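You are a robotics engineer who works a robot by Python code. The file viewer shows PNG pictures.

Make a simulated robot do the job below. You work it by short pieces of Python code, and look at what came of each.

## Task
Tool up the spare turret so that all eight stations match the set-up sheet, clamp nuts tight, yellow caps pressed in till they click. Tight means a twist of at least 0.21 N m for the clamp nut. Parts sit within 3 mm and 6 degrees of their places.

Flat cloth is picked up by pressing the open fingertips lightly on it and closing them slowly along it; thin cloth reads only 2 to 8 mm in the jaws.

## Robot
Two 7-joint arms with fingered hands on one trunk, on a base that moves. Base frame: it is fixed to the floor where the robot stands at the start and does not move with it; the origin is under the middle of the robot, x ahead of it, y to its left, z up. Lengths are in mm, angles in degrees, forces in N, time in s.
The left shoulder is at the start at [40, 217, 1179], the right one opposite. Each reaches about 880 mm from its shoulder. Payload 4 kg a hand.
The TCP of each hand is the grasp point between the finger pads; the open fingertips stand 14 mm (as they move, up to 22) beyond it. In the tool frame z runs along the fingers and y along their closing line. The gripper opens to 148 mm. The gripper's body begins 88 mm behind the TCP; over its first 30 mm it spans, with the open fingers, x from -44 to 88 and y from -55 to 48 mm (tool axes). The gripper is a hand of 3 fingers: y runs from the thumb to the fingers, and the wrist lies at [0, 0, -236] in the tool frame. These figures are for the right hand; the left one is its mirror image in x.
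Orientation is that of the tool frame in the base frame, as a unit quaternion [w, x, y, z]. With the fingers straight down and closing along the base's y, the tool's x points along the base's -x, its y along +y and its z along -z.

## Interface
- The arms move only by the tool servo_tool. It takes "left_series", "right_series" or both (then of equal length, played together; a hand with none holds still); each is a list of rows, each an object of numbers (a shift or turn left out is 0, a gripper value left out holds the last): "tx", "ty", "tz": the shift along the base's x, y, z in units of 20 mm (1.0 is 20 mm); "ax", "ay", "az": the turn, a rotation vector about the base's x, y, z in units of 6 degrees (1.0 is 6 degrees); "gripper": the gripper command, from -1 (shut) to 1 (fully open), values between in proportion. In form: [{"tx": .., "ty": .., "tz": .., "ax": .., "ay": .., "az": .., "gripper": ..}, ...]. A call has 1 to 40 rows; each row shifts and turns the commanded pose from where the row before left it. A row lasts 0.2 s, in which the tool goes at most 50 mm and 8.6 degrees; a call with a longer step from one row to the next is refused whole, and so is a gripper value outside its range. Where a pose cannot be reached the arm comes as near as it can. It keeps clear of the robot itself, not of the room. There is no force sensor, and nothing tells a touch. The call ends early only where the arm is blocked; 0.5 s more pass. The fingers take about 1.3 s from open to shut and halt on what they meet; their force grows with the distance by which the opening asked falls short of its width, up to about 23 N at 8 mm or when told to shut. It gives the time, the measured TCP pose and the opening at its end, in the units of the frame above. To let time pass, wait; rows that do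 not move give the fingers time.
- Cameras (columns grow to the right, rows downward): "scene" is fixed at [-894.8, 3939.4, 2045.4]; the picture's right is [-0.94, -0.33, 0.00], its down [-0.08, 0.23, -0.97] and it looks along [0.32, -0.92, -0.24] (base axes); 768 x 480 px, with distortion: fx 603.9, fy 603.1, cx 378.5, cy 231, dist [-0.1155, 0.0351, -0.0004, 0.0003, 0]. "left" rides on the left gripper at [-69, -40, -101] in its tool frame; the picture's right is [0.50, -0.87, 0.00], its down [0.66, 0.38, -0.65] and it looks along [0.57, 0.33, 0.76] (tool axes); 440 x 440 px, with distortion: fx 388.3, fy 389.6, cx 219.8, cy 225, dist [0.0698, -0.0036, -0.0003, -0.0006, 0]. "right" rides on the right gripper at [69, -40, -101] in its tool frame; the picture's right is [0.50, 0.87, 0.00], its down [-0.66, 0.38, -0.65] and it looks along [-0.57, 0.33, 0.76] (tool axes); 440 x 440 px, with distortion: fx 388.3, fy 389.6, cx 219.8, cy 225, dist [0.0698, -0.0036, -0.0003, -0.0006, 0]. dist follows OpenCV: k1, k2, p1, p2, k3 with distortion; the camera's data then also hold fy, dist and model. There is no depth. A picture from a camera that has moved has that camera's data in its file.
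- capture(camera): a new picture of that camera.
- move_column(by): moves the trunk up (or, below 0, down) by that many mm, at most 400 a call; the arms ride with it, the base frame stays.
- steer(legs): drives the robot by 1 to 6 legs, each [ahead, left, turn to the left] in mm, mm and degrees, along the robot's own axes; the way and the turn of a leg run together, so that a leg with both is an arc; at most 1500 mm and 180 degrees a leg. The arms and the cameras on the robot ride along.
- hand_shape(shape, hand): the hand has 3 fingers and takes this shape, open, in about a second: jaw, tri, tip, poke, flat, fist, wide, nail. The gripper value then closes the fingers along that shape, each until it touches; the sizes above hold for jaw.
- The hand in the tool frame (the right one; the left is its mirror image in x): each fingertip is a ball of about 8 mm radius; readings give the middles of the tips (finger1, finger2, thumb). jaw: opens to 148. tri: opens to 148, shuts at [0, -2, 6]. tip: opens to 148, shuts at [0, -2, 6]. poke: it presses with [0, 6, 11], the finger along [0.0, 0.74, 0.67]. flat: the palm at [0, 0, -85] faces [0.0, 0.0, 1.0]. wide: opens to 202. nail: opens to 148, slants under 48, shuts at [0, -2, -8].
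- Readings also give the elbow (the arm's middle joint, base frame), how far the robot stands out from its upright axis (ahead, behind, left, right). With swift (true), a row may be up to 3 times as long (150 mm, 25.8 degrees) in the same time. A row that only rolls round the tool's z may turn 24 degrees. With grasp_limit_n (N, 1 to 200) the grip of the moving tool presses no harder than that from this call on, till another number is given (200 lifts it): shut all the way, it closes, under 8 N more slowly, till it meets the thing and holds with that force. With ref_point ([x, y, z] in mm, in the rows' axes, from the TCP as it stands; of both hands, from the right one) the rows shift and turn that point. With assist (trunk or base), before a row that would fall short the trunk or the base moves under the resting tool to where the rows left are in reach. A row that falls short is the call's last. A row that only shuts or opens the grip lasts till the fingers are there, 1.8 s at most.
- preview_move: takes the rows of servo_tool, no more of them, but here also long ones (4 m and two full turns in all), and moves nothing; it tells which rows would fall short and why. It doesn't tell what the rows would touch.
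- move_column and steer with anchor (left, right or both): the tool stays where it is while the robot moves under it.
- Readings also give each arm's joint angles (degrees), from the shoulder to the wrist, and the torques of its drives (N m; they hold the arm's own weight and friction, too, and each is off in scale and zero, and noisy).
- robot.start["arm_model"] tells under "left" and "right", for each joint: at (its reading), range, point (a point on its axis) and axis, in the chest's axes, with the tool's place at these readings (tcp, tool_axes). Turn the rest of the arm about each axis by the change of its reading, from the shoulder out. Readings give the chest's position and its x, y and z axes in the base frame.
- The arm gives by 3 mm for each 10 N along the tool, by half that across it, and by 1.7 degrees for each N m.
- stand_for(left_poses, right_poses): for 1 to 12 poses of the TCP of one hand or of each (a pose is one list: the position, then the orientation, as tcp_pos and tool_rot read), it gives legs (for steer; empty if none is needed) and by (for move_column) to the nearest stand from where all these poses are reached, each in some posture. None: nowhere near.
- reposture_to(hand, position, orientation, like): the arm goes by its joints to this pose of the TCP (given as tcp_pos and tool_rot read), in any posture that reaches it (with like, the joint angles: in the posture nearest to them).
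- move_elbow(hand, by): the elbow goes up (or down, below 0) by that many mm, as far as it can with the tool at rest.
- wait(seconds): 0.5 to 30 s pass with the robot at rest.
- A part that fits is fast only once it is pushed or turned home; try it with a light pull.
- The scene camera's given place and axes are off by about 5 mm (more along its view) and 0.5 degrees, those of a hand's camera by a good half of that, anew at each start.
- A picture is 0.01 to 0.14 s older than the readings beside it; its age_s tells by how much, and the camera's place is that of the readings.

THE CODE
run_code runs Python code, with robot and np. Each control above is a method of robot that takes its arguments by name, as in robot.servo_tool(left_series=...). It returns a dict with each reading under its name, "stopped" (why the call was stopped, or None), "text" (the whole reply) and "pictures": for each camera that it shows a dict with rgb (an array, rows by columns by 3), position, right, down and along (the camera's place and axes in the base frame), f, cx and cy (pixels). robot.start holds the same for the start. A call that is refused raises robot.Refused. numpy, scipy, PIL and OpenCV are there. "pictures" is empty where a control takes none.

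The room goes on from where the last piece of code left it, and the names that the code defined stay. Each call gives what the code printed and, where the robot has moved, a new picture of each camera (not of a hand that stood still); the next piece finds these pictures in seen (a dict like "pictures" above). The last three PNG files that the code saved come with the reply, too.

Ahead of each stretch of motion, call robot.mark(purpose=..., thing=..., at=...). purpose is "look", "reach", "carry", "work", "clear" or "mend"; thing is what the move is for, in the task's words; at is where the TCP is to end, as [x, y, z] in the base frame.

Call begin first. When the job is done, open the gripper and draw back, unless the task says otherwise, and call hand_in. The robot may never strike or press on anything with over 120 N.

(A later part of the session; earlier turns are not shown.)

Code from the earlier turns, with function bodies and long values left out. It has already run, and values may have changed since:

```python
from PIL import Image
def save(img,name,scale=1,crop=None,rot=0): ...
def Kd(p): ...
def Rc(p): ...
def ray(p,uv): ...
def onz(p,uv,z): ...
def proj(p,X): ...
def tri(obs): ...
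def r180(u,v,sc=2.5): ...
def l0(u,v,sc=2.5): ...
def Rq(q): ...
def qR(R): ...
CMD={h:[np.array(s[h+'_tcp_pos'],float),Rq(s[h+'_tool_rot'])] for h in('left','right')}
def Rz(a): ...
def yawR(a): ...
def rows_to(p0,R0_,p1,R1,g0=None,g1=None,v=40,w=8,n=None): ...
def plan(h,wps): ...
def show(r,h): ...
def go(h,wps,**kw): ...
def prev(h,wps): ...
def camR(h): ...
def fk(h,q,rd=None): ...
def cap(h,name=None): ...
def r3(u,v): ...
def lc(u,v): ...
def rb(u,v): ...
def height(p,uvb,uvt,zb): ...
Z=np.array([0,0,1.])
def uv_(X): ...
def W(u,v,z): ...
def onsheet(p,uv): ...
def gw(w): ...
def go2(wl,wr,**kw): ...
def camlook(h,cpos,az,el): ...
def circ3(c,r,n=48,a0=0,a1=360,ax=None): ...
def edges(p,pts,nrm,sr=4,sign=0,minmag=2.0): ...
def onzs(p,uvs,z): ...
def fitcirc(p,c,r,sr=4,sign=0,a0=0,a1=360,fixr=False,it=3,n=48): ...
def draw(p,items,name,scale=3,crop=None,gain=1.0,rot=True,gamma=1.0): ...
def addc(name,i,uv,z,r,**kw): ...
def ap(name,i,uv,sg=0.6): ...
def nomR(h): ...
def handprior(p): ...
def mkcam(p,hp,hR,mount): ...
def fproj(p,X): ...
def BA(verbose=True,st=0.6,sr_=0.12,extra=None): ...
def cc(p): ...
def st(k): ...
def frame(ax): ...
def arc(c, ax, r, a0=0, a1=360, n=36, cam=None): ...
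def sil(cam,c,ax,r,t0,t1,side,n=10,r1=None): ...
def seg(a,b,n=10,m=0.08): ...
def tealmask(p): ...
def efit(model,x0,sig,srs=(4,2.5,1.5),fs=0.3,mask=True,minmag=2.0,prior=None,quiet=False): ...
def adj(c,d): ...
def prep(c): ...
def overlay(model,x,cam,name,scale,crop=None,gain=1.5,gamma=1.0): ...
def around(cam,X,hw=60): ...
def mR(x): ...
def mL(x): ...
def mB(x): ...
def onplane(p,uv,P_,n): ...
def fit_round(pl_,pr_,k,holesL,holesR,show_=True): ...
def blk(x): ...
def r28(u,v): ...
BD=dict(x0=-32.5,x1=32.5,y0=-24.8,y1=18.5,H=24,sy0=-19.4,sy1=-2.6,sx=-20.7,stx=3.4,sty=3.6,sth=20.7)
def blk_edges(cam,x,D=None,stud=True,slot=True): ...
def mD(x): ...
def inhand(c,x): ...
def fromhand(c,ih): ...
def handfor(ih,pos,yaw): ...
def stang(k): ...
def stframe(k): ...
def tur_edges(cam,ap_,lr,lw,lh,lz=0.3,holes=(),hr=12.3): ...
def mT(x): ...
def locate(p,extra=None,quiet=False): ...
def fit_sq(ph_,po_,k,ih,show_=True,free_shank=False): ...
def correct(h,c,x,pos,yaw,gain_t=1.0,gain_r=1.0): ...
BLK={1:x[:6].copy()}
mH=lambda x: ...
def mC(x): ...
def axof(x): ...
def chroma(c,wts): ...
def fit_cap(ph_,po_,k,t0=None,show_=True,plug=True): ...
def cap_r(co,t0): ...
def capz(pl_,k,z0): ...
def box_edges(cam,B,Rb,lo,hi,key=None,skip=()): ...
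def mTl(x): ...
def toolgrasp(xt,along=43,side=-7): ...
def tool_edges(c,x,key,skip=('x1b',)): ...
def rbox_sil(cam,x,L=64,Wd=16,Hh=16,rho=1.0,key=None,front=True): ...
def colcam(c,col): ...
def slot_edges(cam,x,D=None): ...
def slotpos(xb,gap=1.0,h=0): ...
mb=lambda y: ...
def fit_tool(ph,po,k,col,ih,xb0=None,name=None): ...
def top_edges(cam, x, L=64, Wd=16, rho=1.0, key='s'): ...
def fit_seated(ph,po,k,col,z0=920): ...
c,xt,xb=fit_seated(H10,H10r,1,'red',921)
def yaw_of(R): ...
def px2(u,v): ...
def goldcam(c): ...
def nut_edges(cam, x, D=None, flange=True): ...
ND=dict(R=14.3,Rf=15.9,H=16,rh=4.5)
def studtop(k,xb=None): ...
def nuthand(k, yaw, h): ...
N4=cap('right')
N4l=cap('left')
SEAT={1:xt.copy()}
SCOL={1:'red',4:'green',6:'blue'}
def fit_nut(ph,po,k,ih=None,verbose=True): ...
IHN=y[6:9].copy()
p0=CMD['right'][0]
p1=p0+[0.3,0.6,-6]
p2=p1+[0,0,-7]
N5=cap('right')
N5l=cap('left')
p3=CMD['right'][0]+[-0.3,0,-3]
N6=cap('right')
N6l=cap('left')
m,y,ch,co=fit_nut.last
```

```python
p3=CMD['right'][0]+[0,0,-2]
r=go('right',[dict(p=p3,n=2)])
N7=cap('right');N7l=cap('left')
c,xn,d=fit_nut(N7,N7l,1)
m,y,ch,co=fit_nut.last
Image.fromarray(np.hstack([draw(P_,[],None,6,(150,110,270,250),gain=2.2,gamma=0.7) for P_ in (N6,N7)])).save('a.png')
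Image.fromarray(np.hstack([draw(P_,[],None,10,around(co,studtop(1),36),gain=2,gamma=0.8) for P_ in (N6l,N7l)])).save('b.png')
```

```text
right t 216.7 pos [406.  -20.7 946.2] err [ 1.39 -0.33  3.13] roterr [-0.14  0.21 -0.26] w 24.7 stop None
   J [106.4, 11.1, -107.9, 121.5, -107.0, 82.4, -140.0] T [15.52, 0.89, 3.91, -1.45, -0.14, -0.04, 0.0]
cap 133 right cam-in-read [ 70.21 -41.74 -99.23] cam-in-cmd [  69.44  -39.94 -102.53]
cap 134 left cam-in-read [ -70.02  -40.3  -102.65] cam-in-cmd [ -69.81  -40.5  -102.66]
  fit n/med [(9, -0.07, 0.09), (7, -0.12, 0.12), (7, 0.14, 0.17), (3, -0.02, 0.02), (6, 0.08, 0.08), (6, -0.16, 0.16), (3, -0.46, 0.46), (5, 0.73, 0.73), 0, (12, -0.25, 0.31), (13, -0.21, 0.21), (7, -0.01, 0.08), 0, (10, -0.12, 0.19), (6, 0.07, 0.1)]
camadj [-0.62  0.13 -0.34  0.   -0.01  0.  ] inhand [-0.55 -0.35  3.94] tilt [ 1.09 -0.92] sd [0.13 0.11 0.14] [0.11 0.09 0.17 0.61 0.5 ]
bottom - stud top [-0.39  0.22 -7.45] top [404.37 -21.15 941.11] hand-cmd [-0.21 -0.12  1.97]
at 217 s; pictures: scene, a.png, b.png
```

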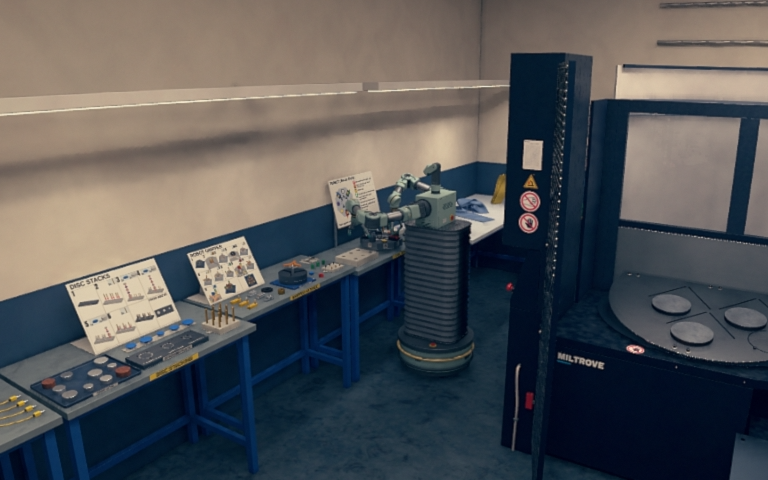

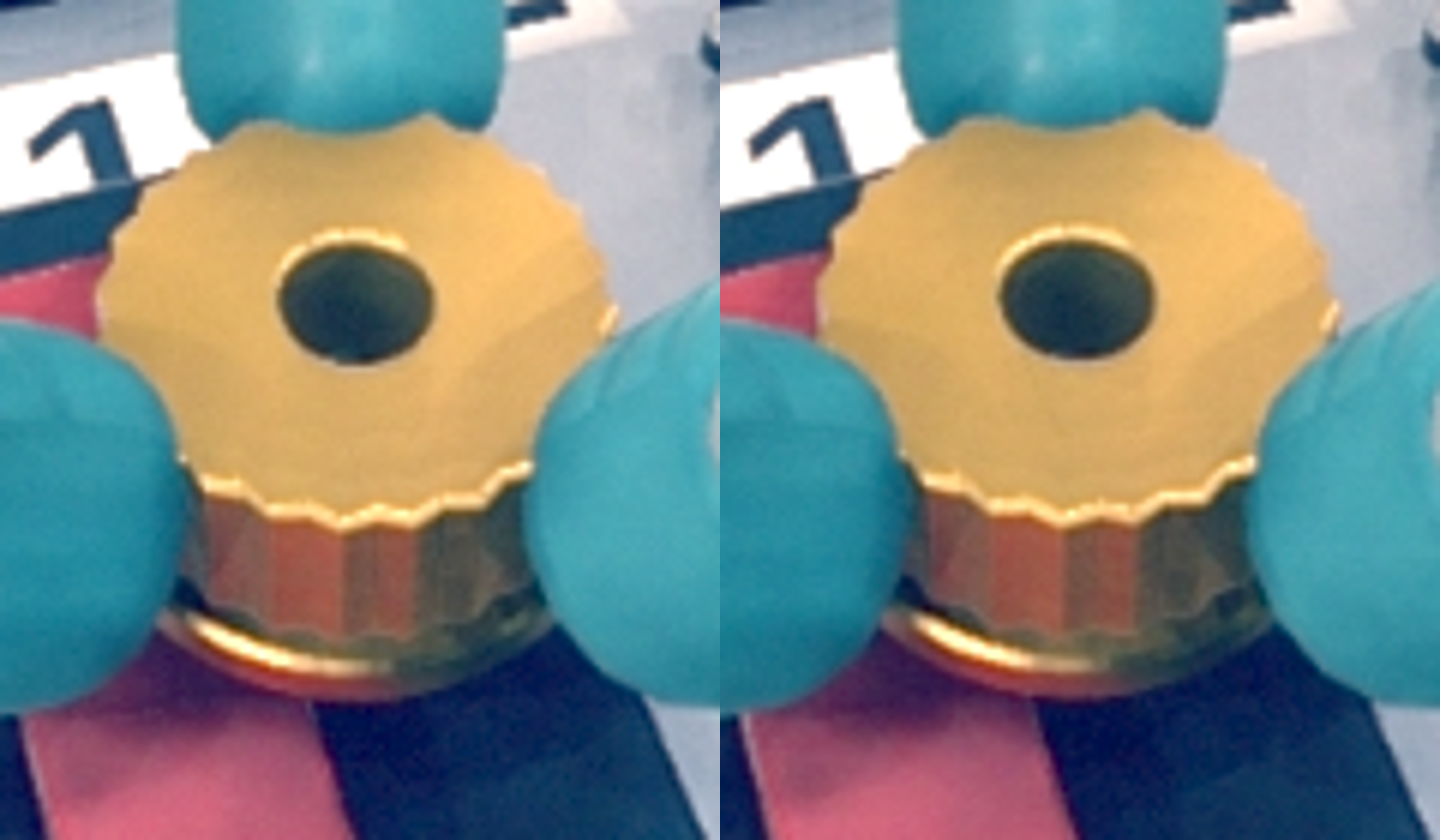

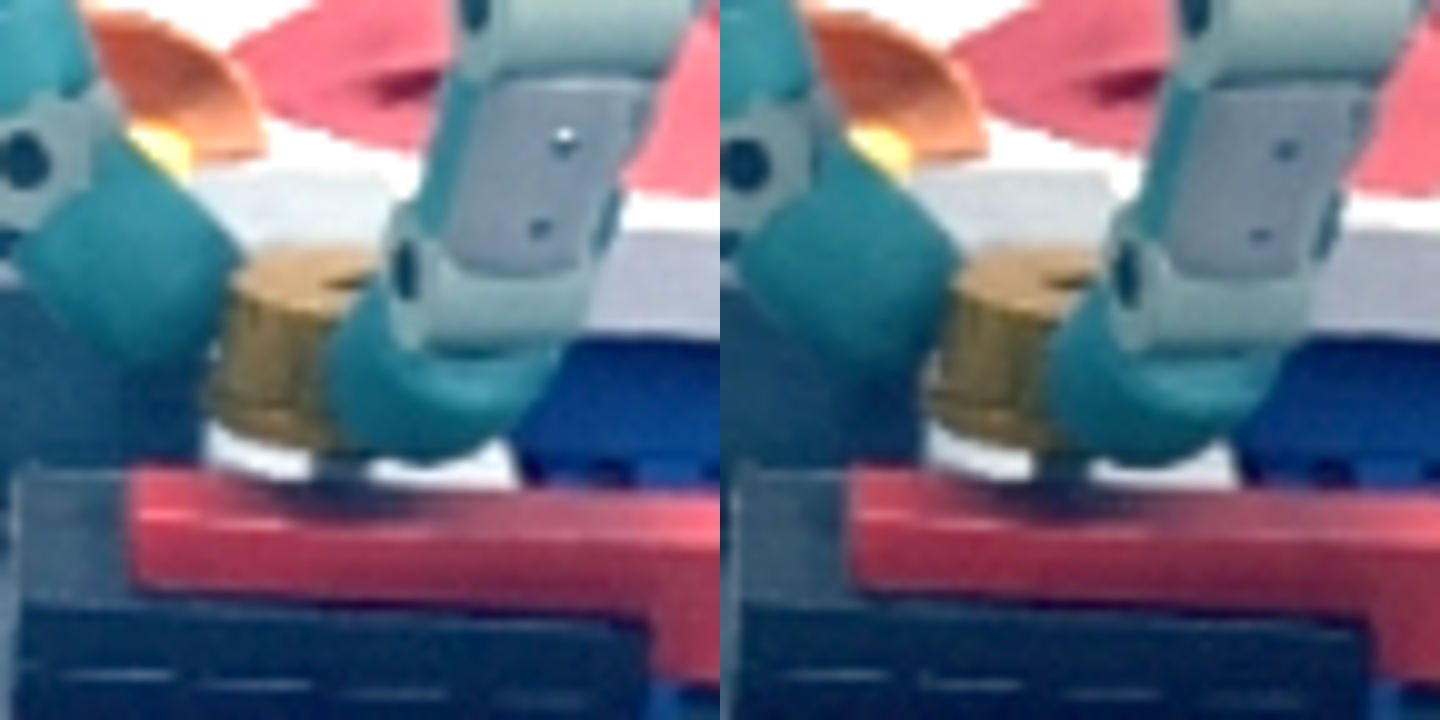

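```python
def screw(k,yaw0,yaw1,z0,z1,ih,off,w=8.4,**kw):
    n=int(np.ceil(abs(yaw1-yaw0)/w)); s=studtop(k); wps=[]
    for t in np.linspace(0,1,n+1)[1:]:
        R=yawR(yaw0+(yaw1-yaw0)*t); p=s-R.apply(ih)-off; p[2]=z0+(z1-z0)*t
        wps.append(dict(p=p,R=R,n=1))
    return go('right',wps,**kw)
IHN=np.array([-0.55,-0.35,4.2]); z0=CMD['right'][0][2]
offn=studtop(1)-CMD['right'][1].apply(IHN)-CMD['right'][0]; offn[2]=0; print(offn,z0)
robot.mark(purpose='work',thing='screw the clamp nut of station 1 tight',at=[float(v) for v in CMD['right'][0]+[0,0,-1]])
r=screw(1,300,150,z0,z0-0.3,IHN,offn,grasp_limit_n=16)
N8=cap('right');N8l=cap('left')
c,xn,d=fit_nut(N8,N8l,1)
m,y,ch,co=fit_nut.last
Image.fromarray(np.hstack([draw(P_,[],None,6,(150,110,270,250),gain=2.2,gamma=0.7) for P_ in (N7,N8)])).save('a.png')
Image.fromarray(np.hstack([draw(P_,[],None,10,around(co,studtop(1),36),gain=2,gamma=0.8) for P_ in (N7l,N8l)])).save('b.png')
```

```text
[-0.13 -0.09  0.  ] 943.0709797574839
right t 220.8 pos [406.3 -21.3 944.2] err [1.41 0.3  1.43] roterr [-0.08  0.14 -0.02] w 24.6 stop None
   J [92.9, 13.7, -93.4, 121.4, -121.9, 104.3, 1.7] T [15.78, -0.88, 5.09, -1.12, -0.39, -0.37, 0.03]
cap 135 right cam-in-read [  67.05  -39.38 -100.39] cam-in-cmd [  68.28  -40.57 -101.63]
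cap 136 left cam-in-read [ -69.83  -38.74 -103.  ] cam-in-cmd [ -70.24  -40.17 -102.44]
  fit n/med [(14, 0.1, 0.11), (1, 0.14, 0.14), (6, 0.75, 0.75), (4, -0.23, 0.23), 0, (1, 0.07, 0.07), (8, -0.05, 0.15), (6, -0.13, 0.47), (6, -0.23, 0.23), (3, 0.37, 0.37), (3, -0.67, 0.67), (10, -0.11, 0.34), (20, -0.11, 0.14), (7, 0.04, 0.06), (1, 0.11, 0.11), (13, -0.03, 0.18), (3, -0.04, 0.23)]
camadj [ 0.57  0.01  0.97  0.05  0.03 -0.1 ] inhand [-0.44  0.35  3.96] tilt [-0.95  0.24] sd [0.12 0.08 0.16] [0.12 0.08 0.19 0.51 0.64]
bottom - stud top [ 1.25 -0.12 -7.76] top [405.43 -21.17 940.81] hand-cmd [1.11 0.51 1.99]
at 221 s; pictures: scene, right, a.png, b.png
```

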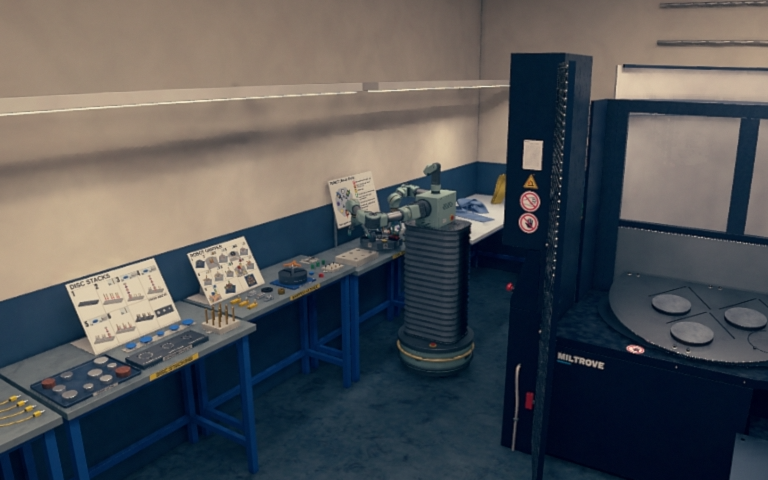

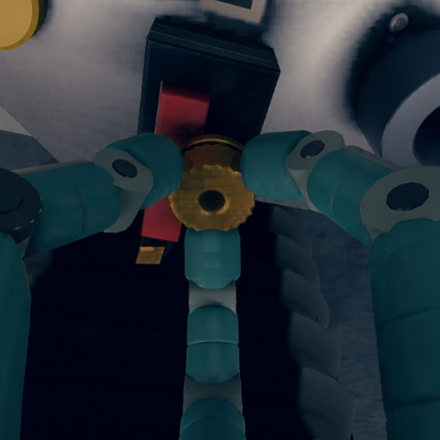

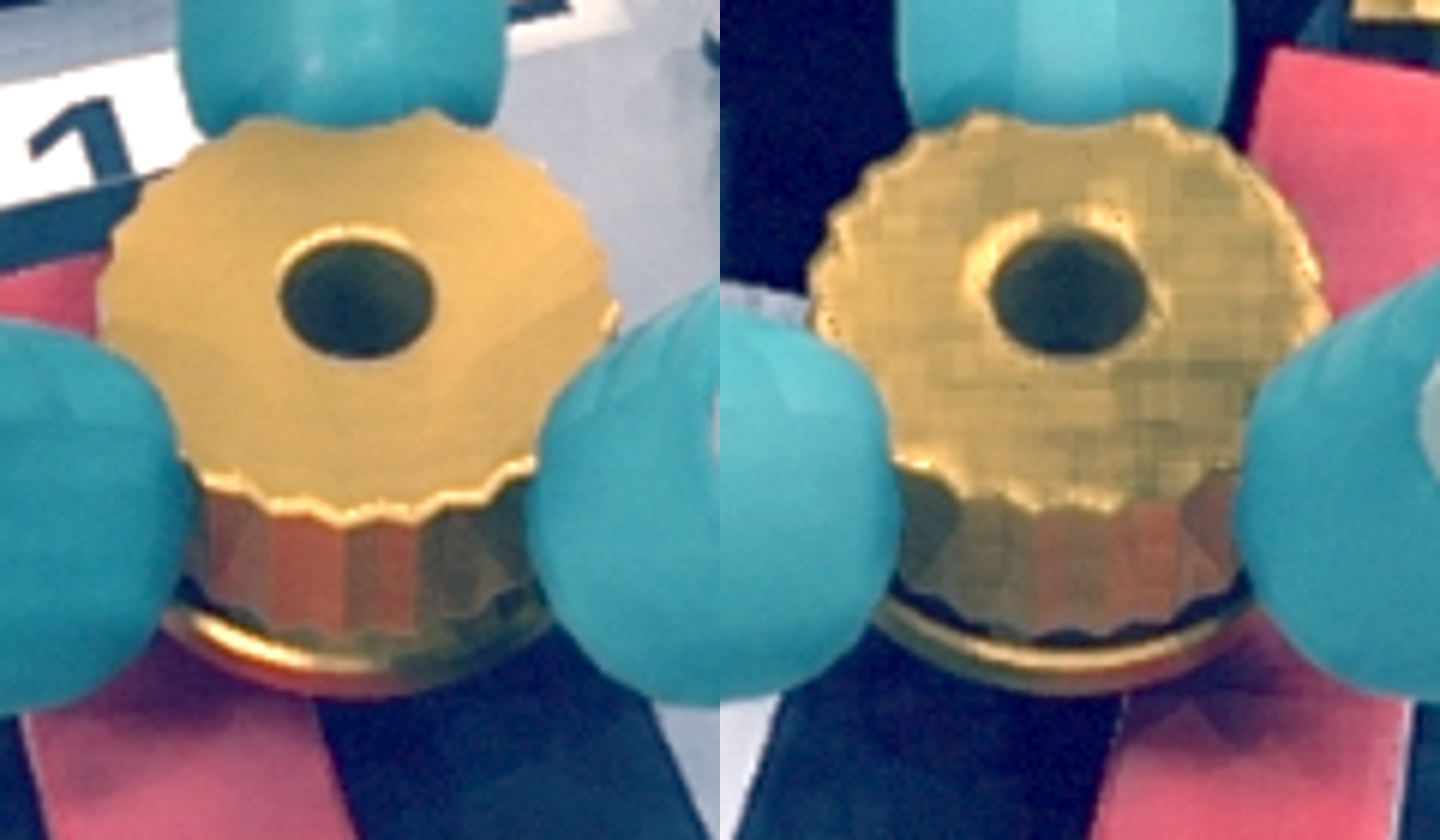

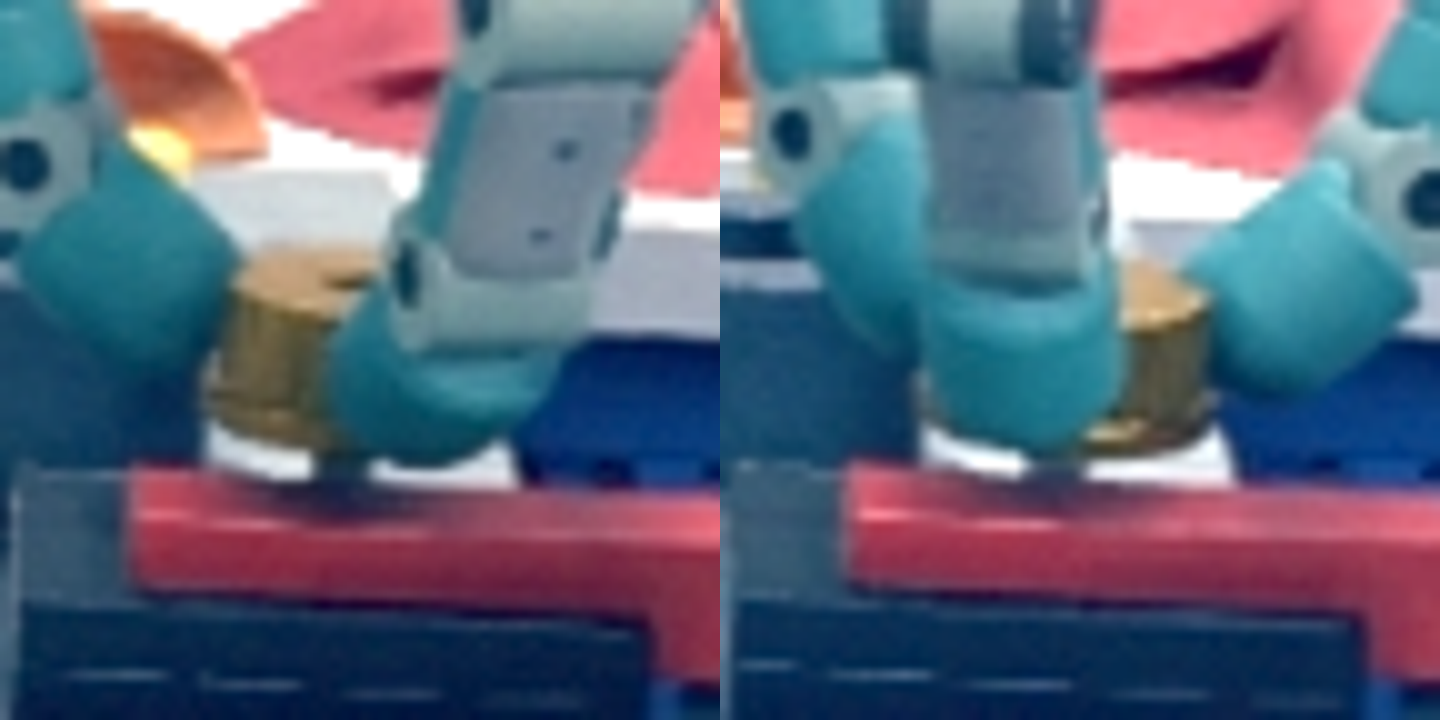

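```python
z0=CMD['right'][0][2]
offn=offn+[0.4,0.2,0]
r=screw(1,150,-8,z0,z0-0.7,IHN,offn)
N9=cap('right');N9l=cap('left')
c,xn,d=fit_nut(N9,N9l,1)
m,y,ch,co=fit_nut.last
Image.fromarray(np.hstack([draw(P_,[],None,6,(150,110,270,250),gain=2.2,gamma=0.7) for P_ in (N8,N9)])).save('a.png')
Image.fromarray(np.hstack([draw(P_,[],None,10,around(co,studtop(1),36),gain=2,gamma=0.8) for P_ in (N8l,N9l)])).save('b.png')
```

```text
right t 225.3 pos [405.1 -20.  944.4] err [1.41 0.8  2.33] roterr [0.02 0.34 0.2 ] w 24.6 stop None
   J [77.3, 12.3, -76.2, 121.5, -144.6, 134.0, 142.0] T [16.49, -2.04, 5.61, 0.29, -0.01, -0.3, -0.01]
cap 137 right cam-in-read [ 69.98 -41.03 -99.97] cam-in-cmd [  67.95  -40.25 -102.73]
cap 138 left cam-in-read [ -69.83  -38.74 -103.  ] cam-in-cmd [ -70.08  -40.43 -102.31]
  fit n/med [(7, -0.43, 0.47), (9, 0.04, 0.15), (5, -0.02, 0.07), (11, 0.01, 0.11), 0, (1, 0.33, 0.33), (2, 0.17, 0.43), (1, 0.79, 0.79), 0, (14, 0.04, 0.41), (13, -0.3, 0.3), (6, 0.08, 0.19), 0, (12, -0.13, 0.23), (1, -0.4, 0.4)]
camadj [ 0.13 -0.33  0.02 -0.   -0.01  0.02] inhand [ 0.1  -0.23  3.95] tilt [ 1.12 -0.99] sd [0.15 0.14 0.2 ] [0.14 0.1  0.21 0.58 0.65]
bottom - stud top [-0.27  0.35 -8.64] top [404.5  -21.04 939.93] hand-cmd [ 0.96 -0.03  1.8 ]
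at 225 s; pictures: scene, right, a.png, b.png
```

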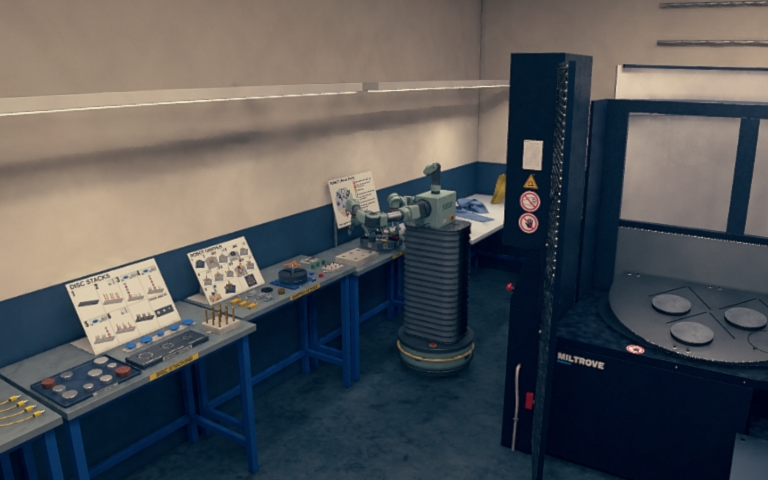

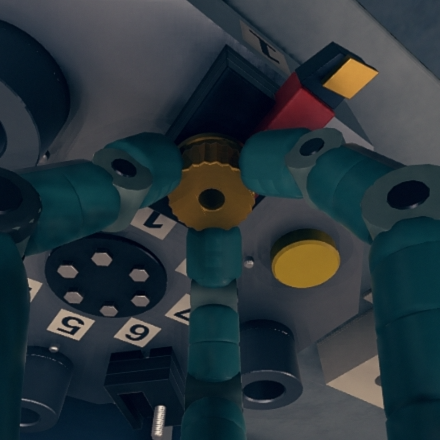

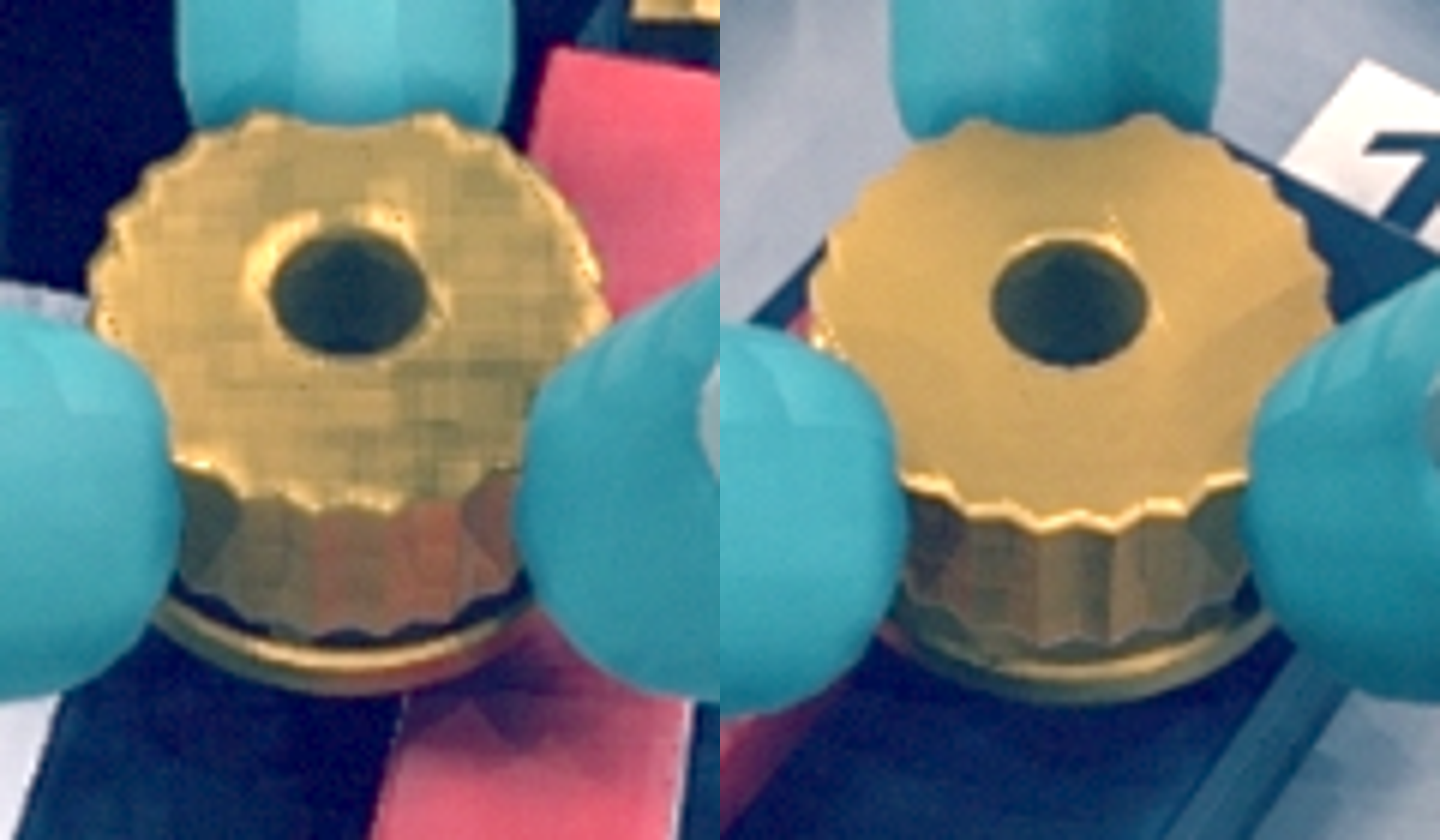

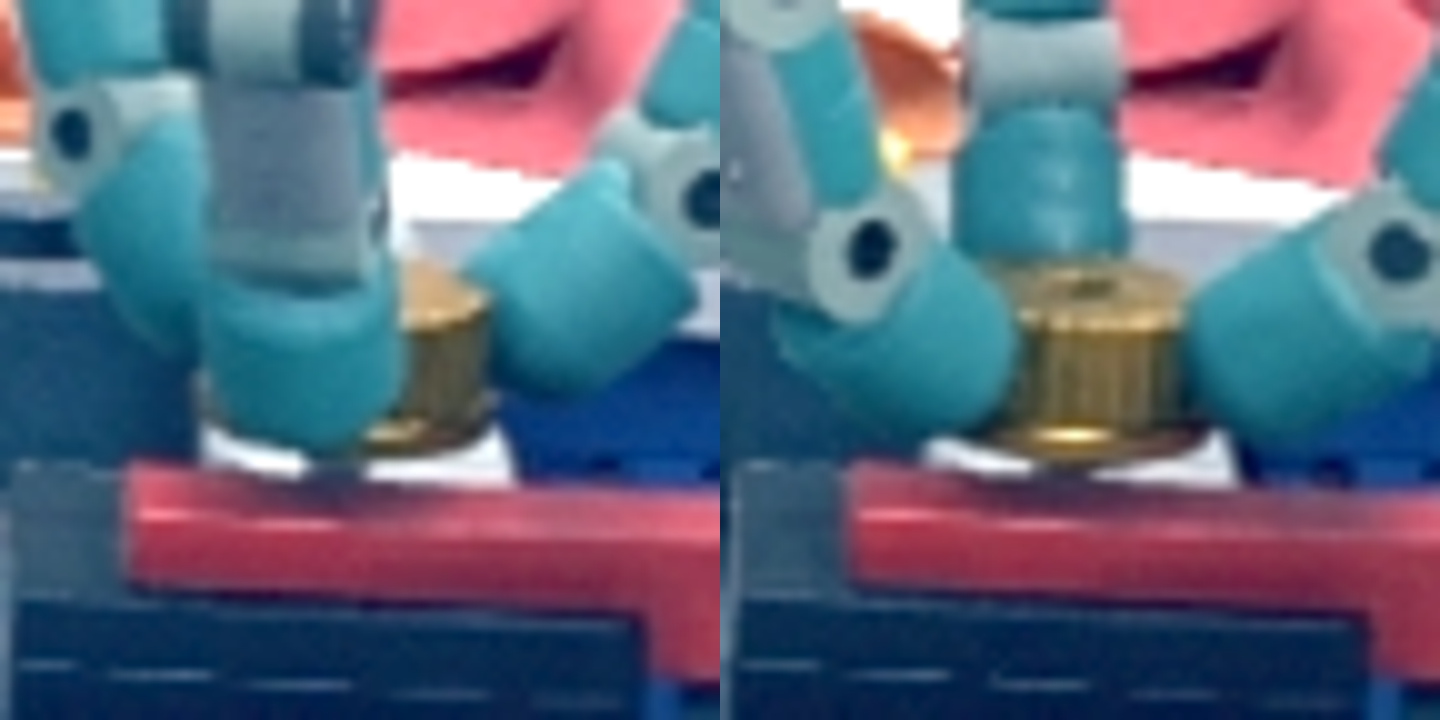

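```python
def roll(h,deg,w=23.5):
    n=int(np.ceil(abs(deg)/w)); p,R=CMD[h]
    return [dict(p=p,R=Rz(deg*t)*R,n=1) for t in np.linspace(0,1,n+1)[1:]]
def rolls(p,yaw0,yaw1,w):
    n=int(np.ceil(abs(yaw1-yaw0)/w))
    return [dict(p=p,R=yawR(yaw0+(yaw1-yaw0)*t),n=1) for t in np.linspace(0,1,n+1)[1:]]
s1=studtop(1)
pc=np.r_[s1[:2]+[-0.2,0.0],943.7]
wr=[dict(p=pc,g=gw(39),n=1),dict(p=pc,n=1)]+rolls(pc,-8,318,23.5)
prev('right',wr)
r=go('right',wr)
N10=cap('right');N10l=cap('left')
c,xn,d=fit_nut(N10,N10l,1)
m,y,ch,co=fit_nut.last
draw(N10,[],'a.png',4,(100,40,340,280),gain=2.2,gamma=0.7)
Image.fromarray(np.hstack([draw(P_,[],None,10,around(co,studtop(1),36),gain=2,gamma=0.8) for P_ in (N9l,N10l)])).save('b.png')
```

```text
16 every row is in reach
right fingertips at the last pose, as now bent (base frame): [[399.0, -4.0, 939.0], [425.0, -25.0, 940.0], [393.0, -35.0, 940.0]]
right t 229.3 pos [404.9 -20.6 946.1] err [0.65 0.51 2.4 ] roterr [-0.11  0.04  0.27] w 38.7 stop None
   J [110.2, 10.0, -111.6, 121.7, -103.0, 76.5, -156.9] T [16.8, 0.4, 5.01, -1.7, 0.24, -0.01, -0.04]
cap 139 right cam-in-read [ 69.83 -39.75 -98.98] cam-in-cmd [  69.57  -39.08 -101.4 ]
cap 140 left cam-in-read [ -69.79  -38.71 -103.09] cam-in-cmd [ -70.08  -40.43 -102.31]
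  fit n/med [(7, -0.26, 0.26), (7, 0.03, 0.03), (8, -0.03, 0.14), (7, 0.06, 0.06), (6, 0.51, 0.51), (6, -0.01, 0.05), (13, -0.12, 0.12), (3, 0.68, 0.68), 0, (14, -0.09, 0.24), (12, -0.17, 0.21), (11, -0.06, 0.15), (1, -0.3, 0.3), (9, -0.13, 0.13), (7, -0.01, 0.04)]
camadj [-0.1  -0.54 -0.06 -0.09  0.06  0.08] inhand [-0.01 -0.47  4.65] tilt [ 0.86 -1.55] sd [0.13 0.09 0.14] [0.13 0.1  0.17 0.53 0.36]
bottom - stud top [-0.53  0.47 -8.26] top [404.17 -21.07 940.3 ] hand-cmd [0.23 0.41 1.25]
at 229 s; pictures: scene, right, a.png, b.png
```

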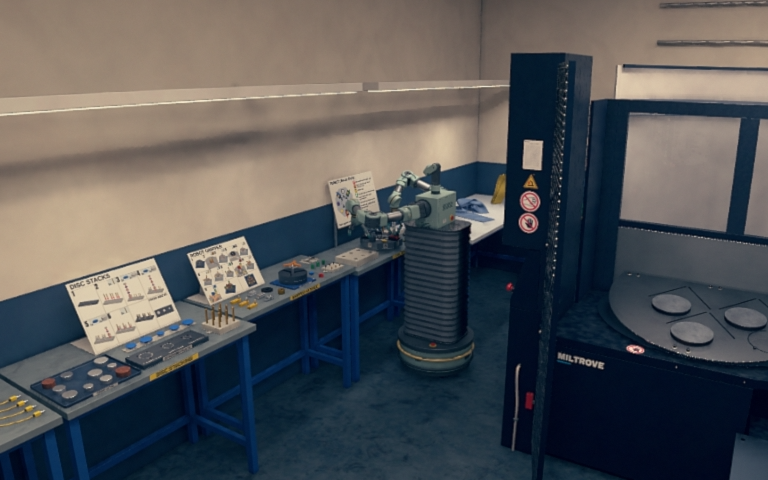

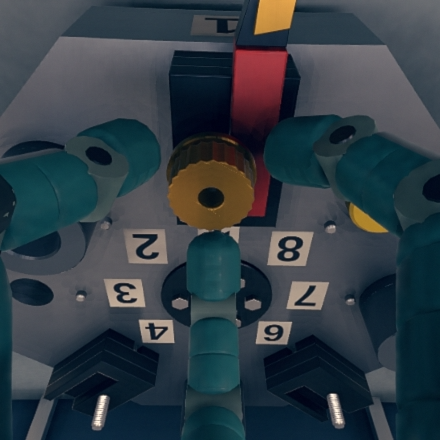

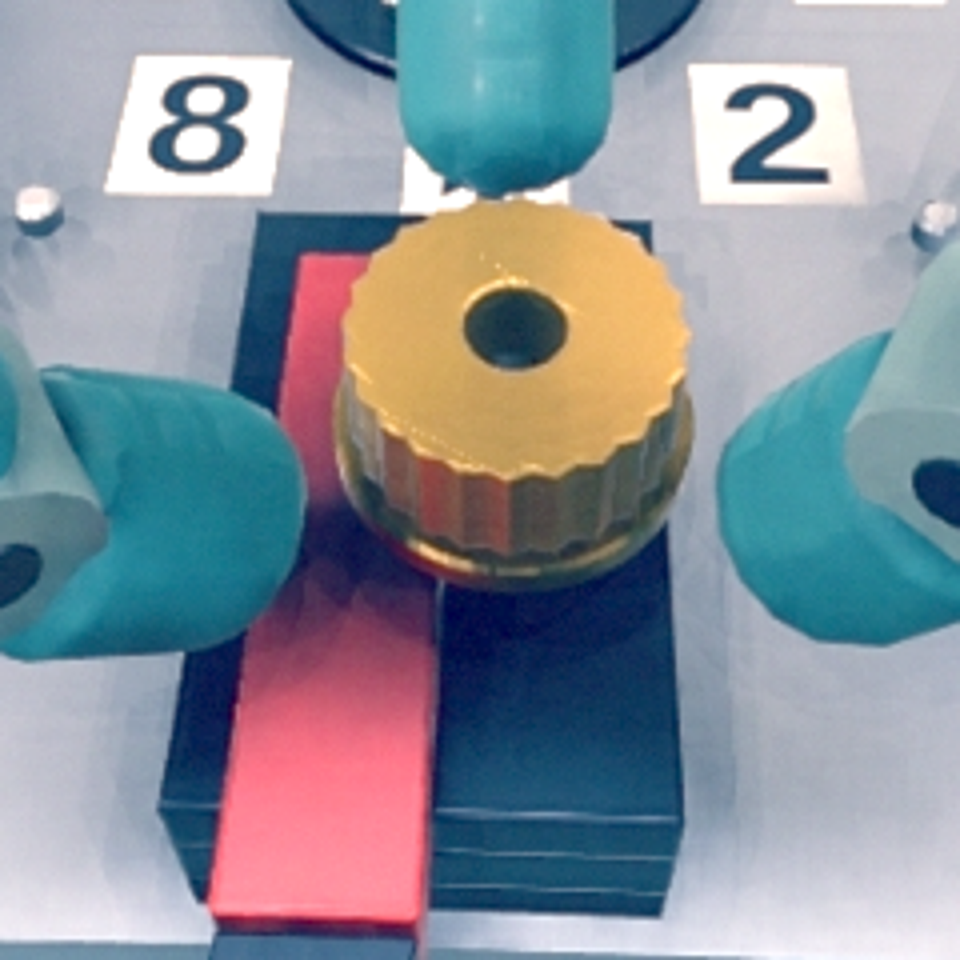

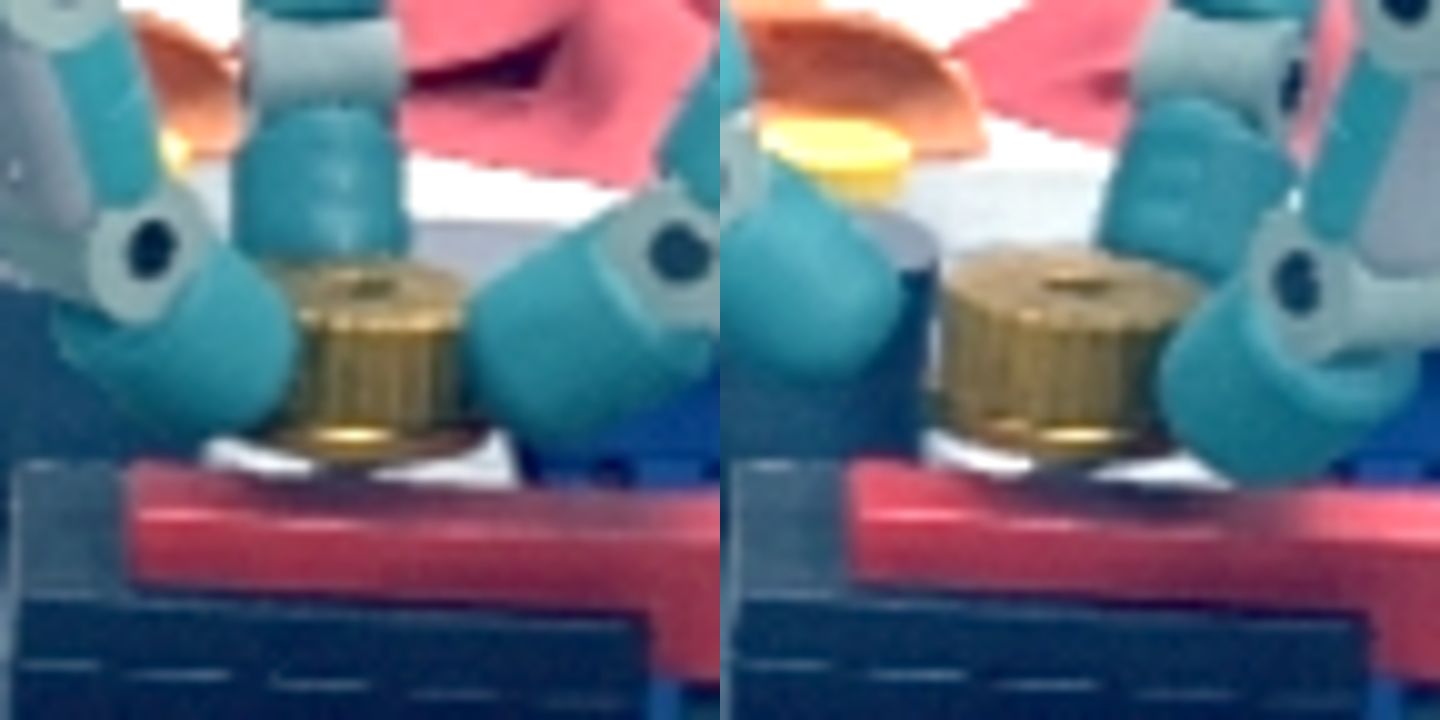

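```python
pc=np.r_[s1[:2]+[-0.2,0.0],943.0]; pd=pc-[0,0,1.0]
wr=[dict(p=pc,g=-1,n=1),dict(p=pc,n=1),dict(p=pd,R=yawR(310),n=1)]+rolls(pd,310,-22,17)
r=go('right',wr)
N11=cap('right');N11l=cap('left')
c,xn,d=fit_nut(N11,N11l,1)
m,y,ch,co=fit_nut.last
Image.fromarray(np.hstack([draw(P_,[],None,6,(150,110,270,250),gain=2.2,gamma=0.7) for P_ in (N9,N11)])).save('a.png')
Image.fromarray(np.hstack([draw(P_,[],None,10,around(co,studtop(1),36),gain=2,gamma=0.8) for P_ in (N9l,N11l)])).save('b.png')
```

```text
right t 235.4 pos [404.9 -21.1 942.9] err [0.65 0.01 0.9 ] roterr [-0.16  0.38 -0.15] w 24.8 stop None
   J [75.4, 12.0, -75.0, 121.5, -148.3, 137.3, 153.6] T [17.37, -2.23, 6.58, 0.13, -0.24, -0.46, 0.01]
cap 141 right cam-in-read [ 70.02 -40.89 -99.54] cam-in-cmd [  69.01  -39.95 -101.  ]
cap 142 left cam-in-read [ -69.88  -38.65 -103.  ] cam-in-cmd [ -70.25  -40.4  -102.28]
  fit n/med [(5, -0.1, 0.1), (8, -0.03, 0.17), (6, -0.53, 0.63), (9, -0.06, 0.3), (1, -0.08, 0.08), (2, 0.3, 0.3), (10, 0.04, 0.22), 0, 0, (9, -0.09, 0.37), (14, -0.21, 0.26), (3, -0.01, 0.06), (2, 0.72, 0.72), (6, -0.25, 0.25), (6, -0.16, 0.16)]
camadj [ 0.58 -0.23  0.24  0.03 -0.07  0.25] inhand [0.24 0.36 3.82] tilt [ 0.9  -1.51] sd [0.14 0.12 0.17] [0.15 0.11 0.23 0.58 0.63]
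bottom - stud top [-0.01  0.44 -9.99] top [404.69 -21.1  938.57] hand-cmd [ 0.55 -0.4   0.39]
at 235 s; pictures: scene, right, a.png, b.png
```

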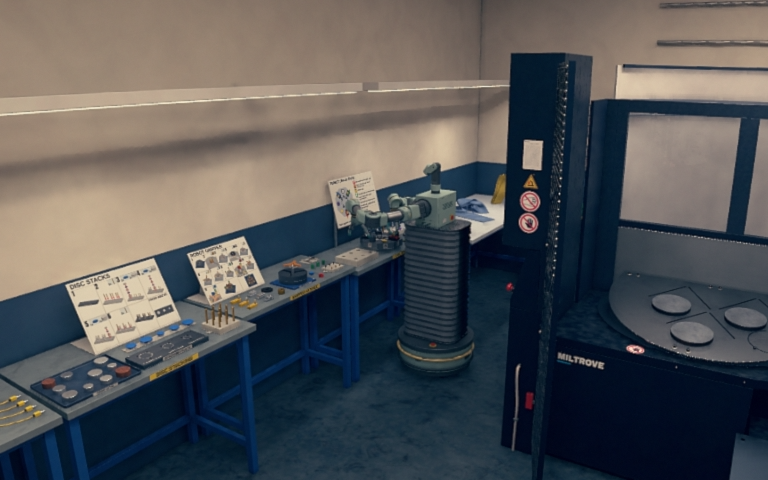

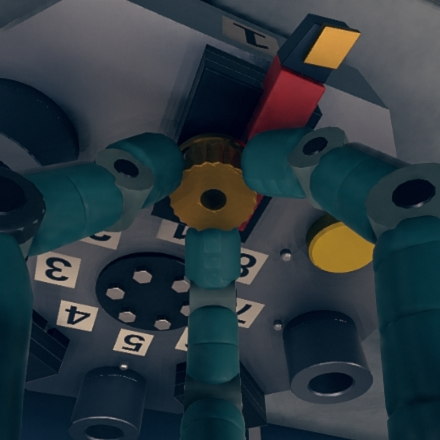

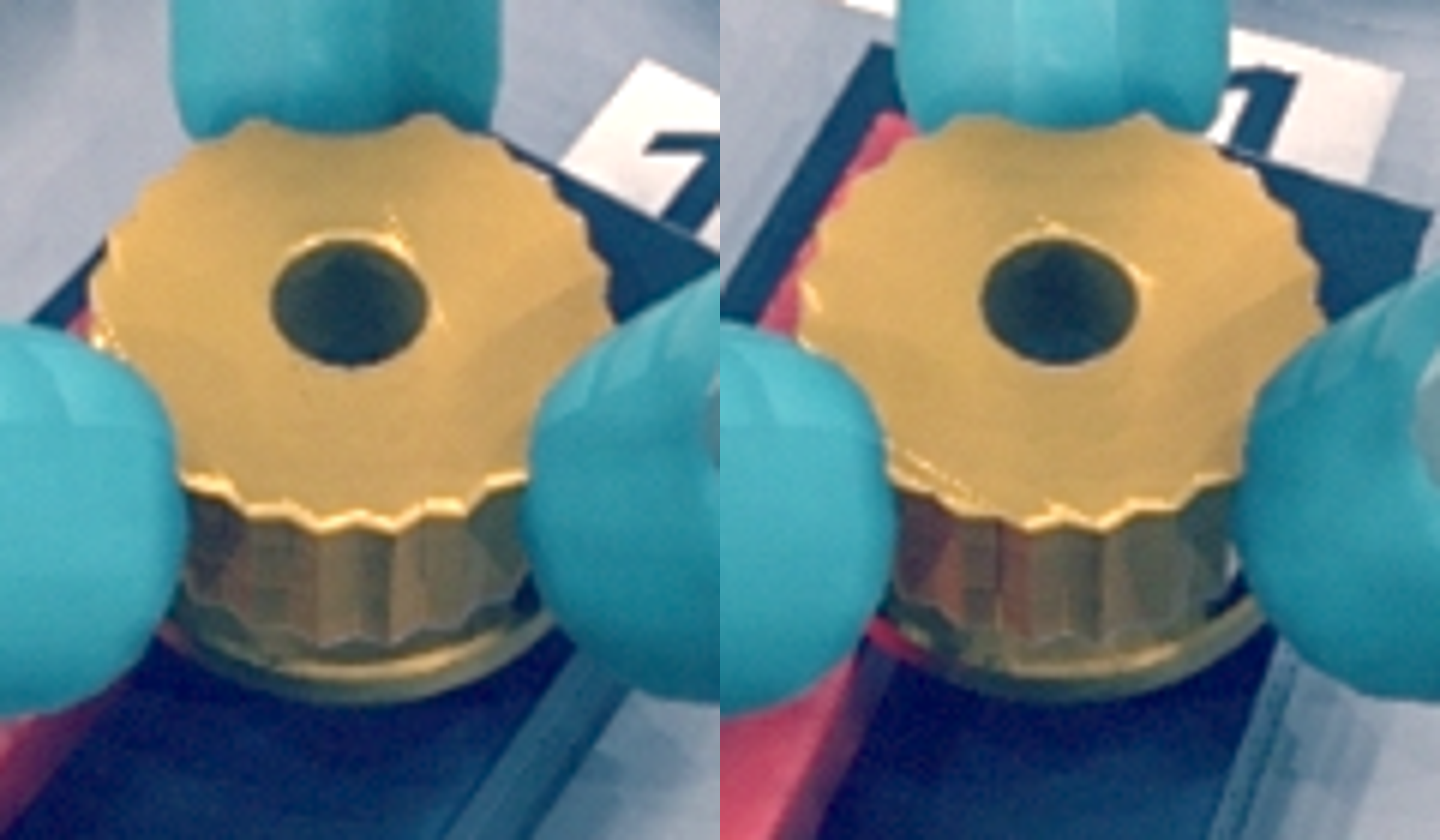

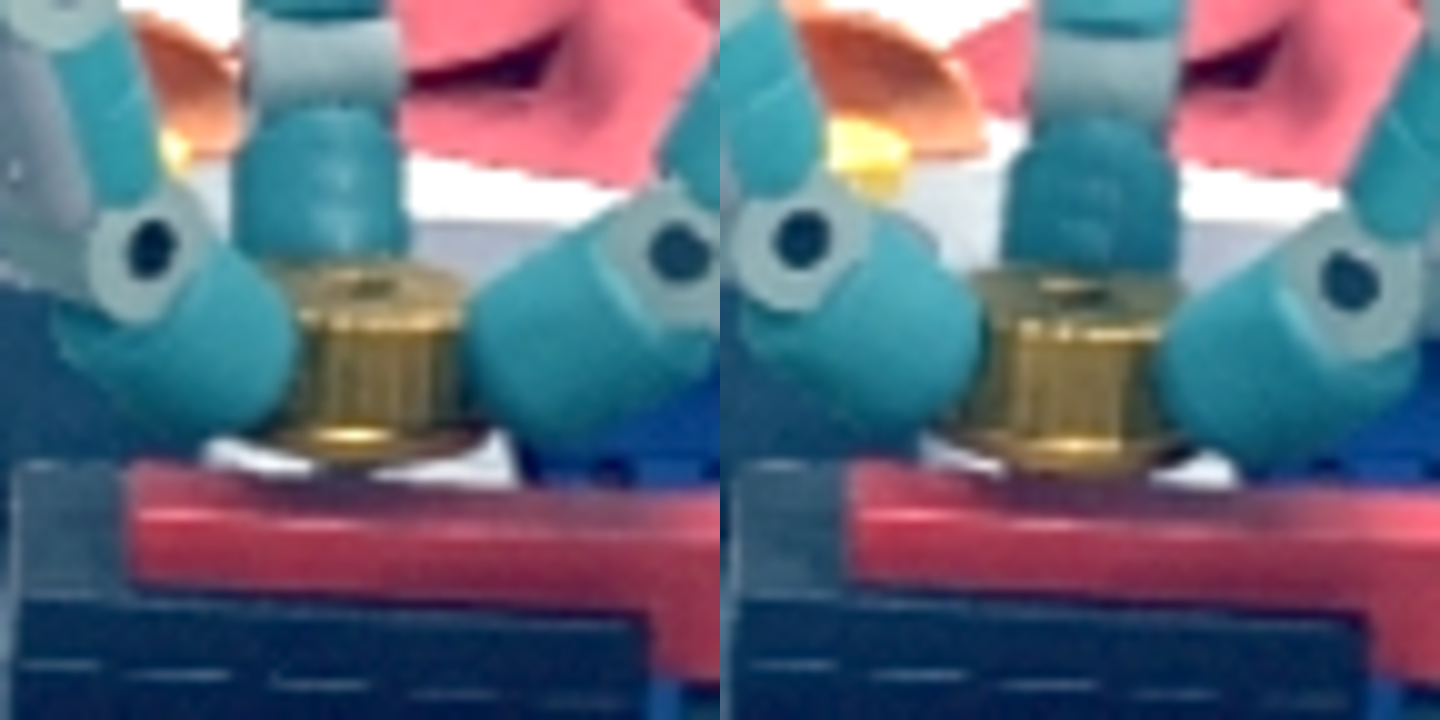

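```python
def stroke(k,zopen,zgrip,zturn,ya,yb,yend,dxy=(-0.2,0),w=17):
    s=studtop(k)[:2]+dxy; po=np.r_[s,zopen];pg=np.r_[s,zgrip];pt=np.r_[s,zturn]
    go('right',[dict(p=po,g=gw(39),n=1),dict(p=po,n=1)]+rolls(po,ya,yb,23.5))
    a=cap('right');b=cap('left')
    r=go('right',[dict(p=pg,g=-1,n=1),dict(p=pg,n=1),dict(p=pt,R=yawR(yb-8),n=1)]+rolls(pt,yb-8,yend,w))
    return r,a,b
r,N12,N12l=stroke(1,942.6,942.0,941.2,-22,322,-26)
N13=cap('right');N13l=cap('left')
c,xn,d=fit_nut(N12,N12l,1,verbose=False)
c,xn,d=fit_nut(N13,N13l,1,verbose=False)
m,y,ch,co=fit_nut.last
Image.fromarray(np.hstack([draw(P_,[],None,4,(120,80,300,260),gain=2.2,gamma=0.7) for P_ in (N12,N13)])).save('a.png')
Image.fromarray(np.hstack([draw(P_,[],None,10,around(co,studtop(1),36),gain=2,gamma=0.8) for P_ in (N12l,N13l)])).save('b.png')
```

```text
right t 240.2 pos [405.3 -20.6 945.4] err [1.05 0.51 2.8 ] roterr [ 0.07  0.22 -0.17] w 38.6 stop None
   J [109.8, 10.0, -112.1, 121.7, -103.3, 76.1, -160.4] T [17.09, 0.09, 4.91, -1.65, 0.2, -0.02, -0.07]
cap 143 right cam-in-read [ 68.78 -40.3  -99.09] cam-in-cmd [  68.01  -38.91 -102.2 ]
cap 144 left cam-in-read [ -69.88  -38.65 -103.  ] cam-in-cmd [ -70.28  -40.53 -102.33]
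right t 246.2 pos [404.6 -21.8 941.8] err [ 0.35 -0.69  0.6 ] roterr [-0.17  0.27  0.12] w 24.9 stop None
   J [75.6, 12.0, -75.1, 121.6, -147.9, 137.0, 157.8] T [17.83, -1.97, 6.46, -0.2, -0.35, -0.4, 0.03]
cap 145 right cam-in-read [ 70.23 -39.85 -99.4 ] cam-in-cmd [  69.23  -39.99 -100.4 ]
cap 146 left cam-in-read [ -69.91  -38.77 -103.06] cam-in-cmd [ -70.16  -40.47 -102.37]
camadj [-0.37 -0.89 -0.35 -0.14  0.08  0.32] inhand [-1.03  0.03  5.25] tilt [-0.72 -1.3 ] sd [0.13 0.09 0.14] [0.21 0.12 0.22 0.79 0.65]
bottom - stud top [ 1.4  -0.77 -9.78] top [405.65 -22.24 938.78] hand-cmd [ 0.6  -0.52  1.44]
camadj [ 0.47 -0.07  0.21  0.   -0.05  0.08] inhand [-0.54  0.45  4.71] tilt [1.74 0.97] sd [0.16 0.13 0.19] [0.16 0.12 0.24 0.54 0.64]
bottom - stud top [  0.25  -0.5  -12.08] top [405.19 -21.35 936.48] hand-cmd [ 0.27 -0.39 -0.01]
at 246 s; pictures: scene, right, a.png, b.png
```

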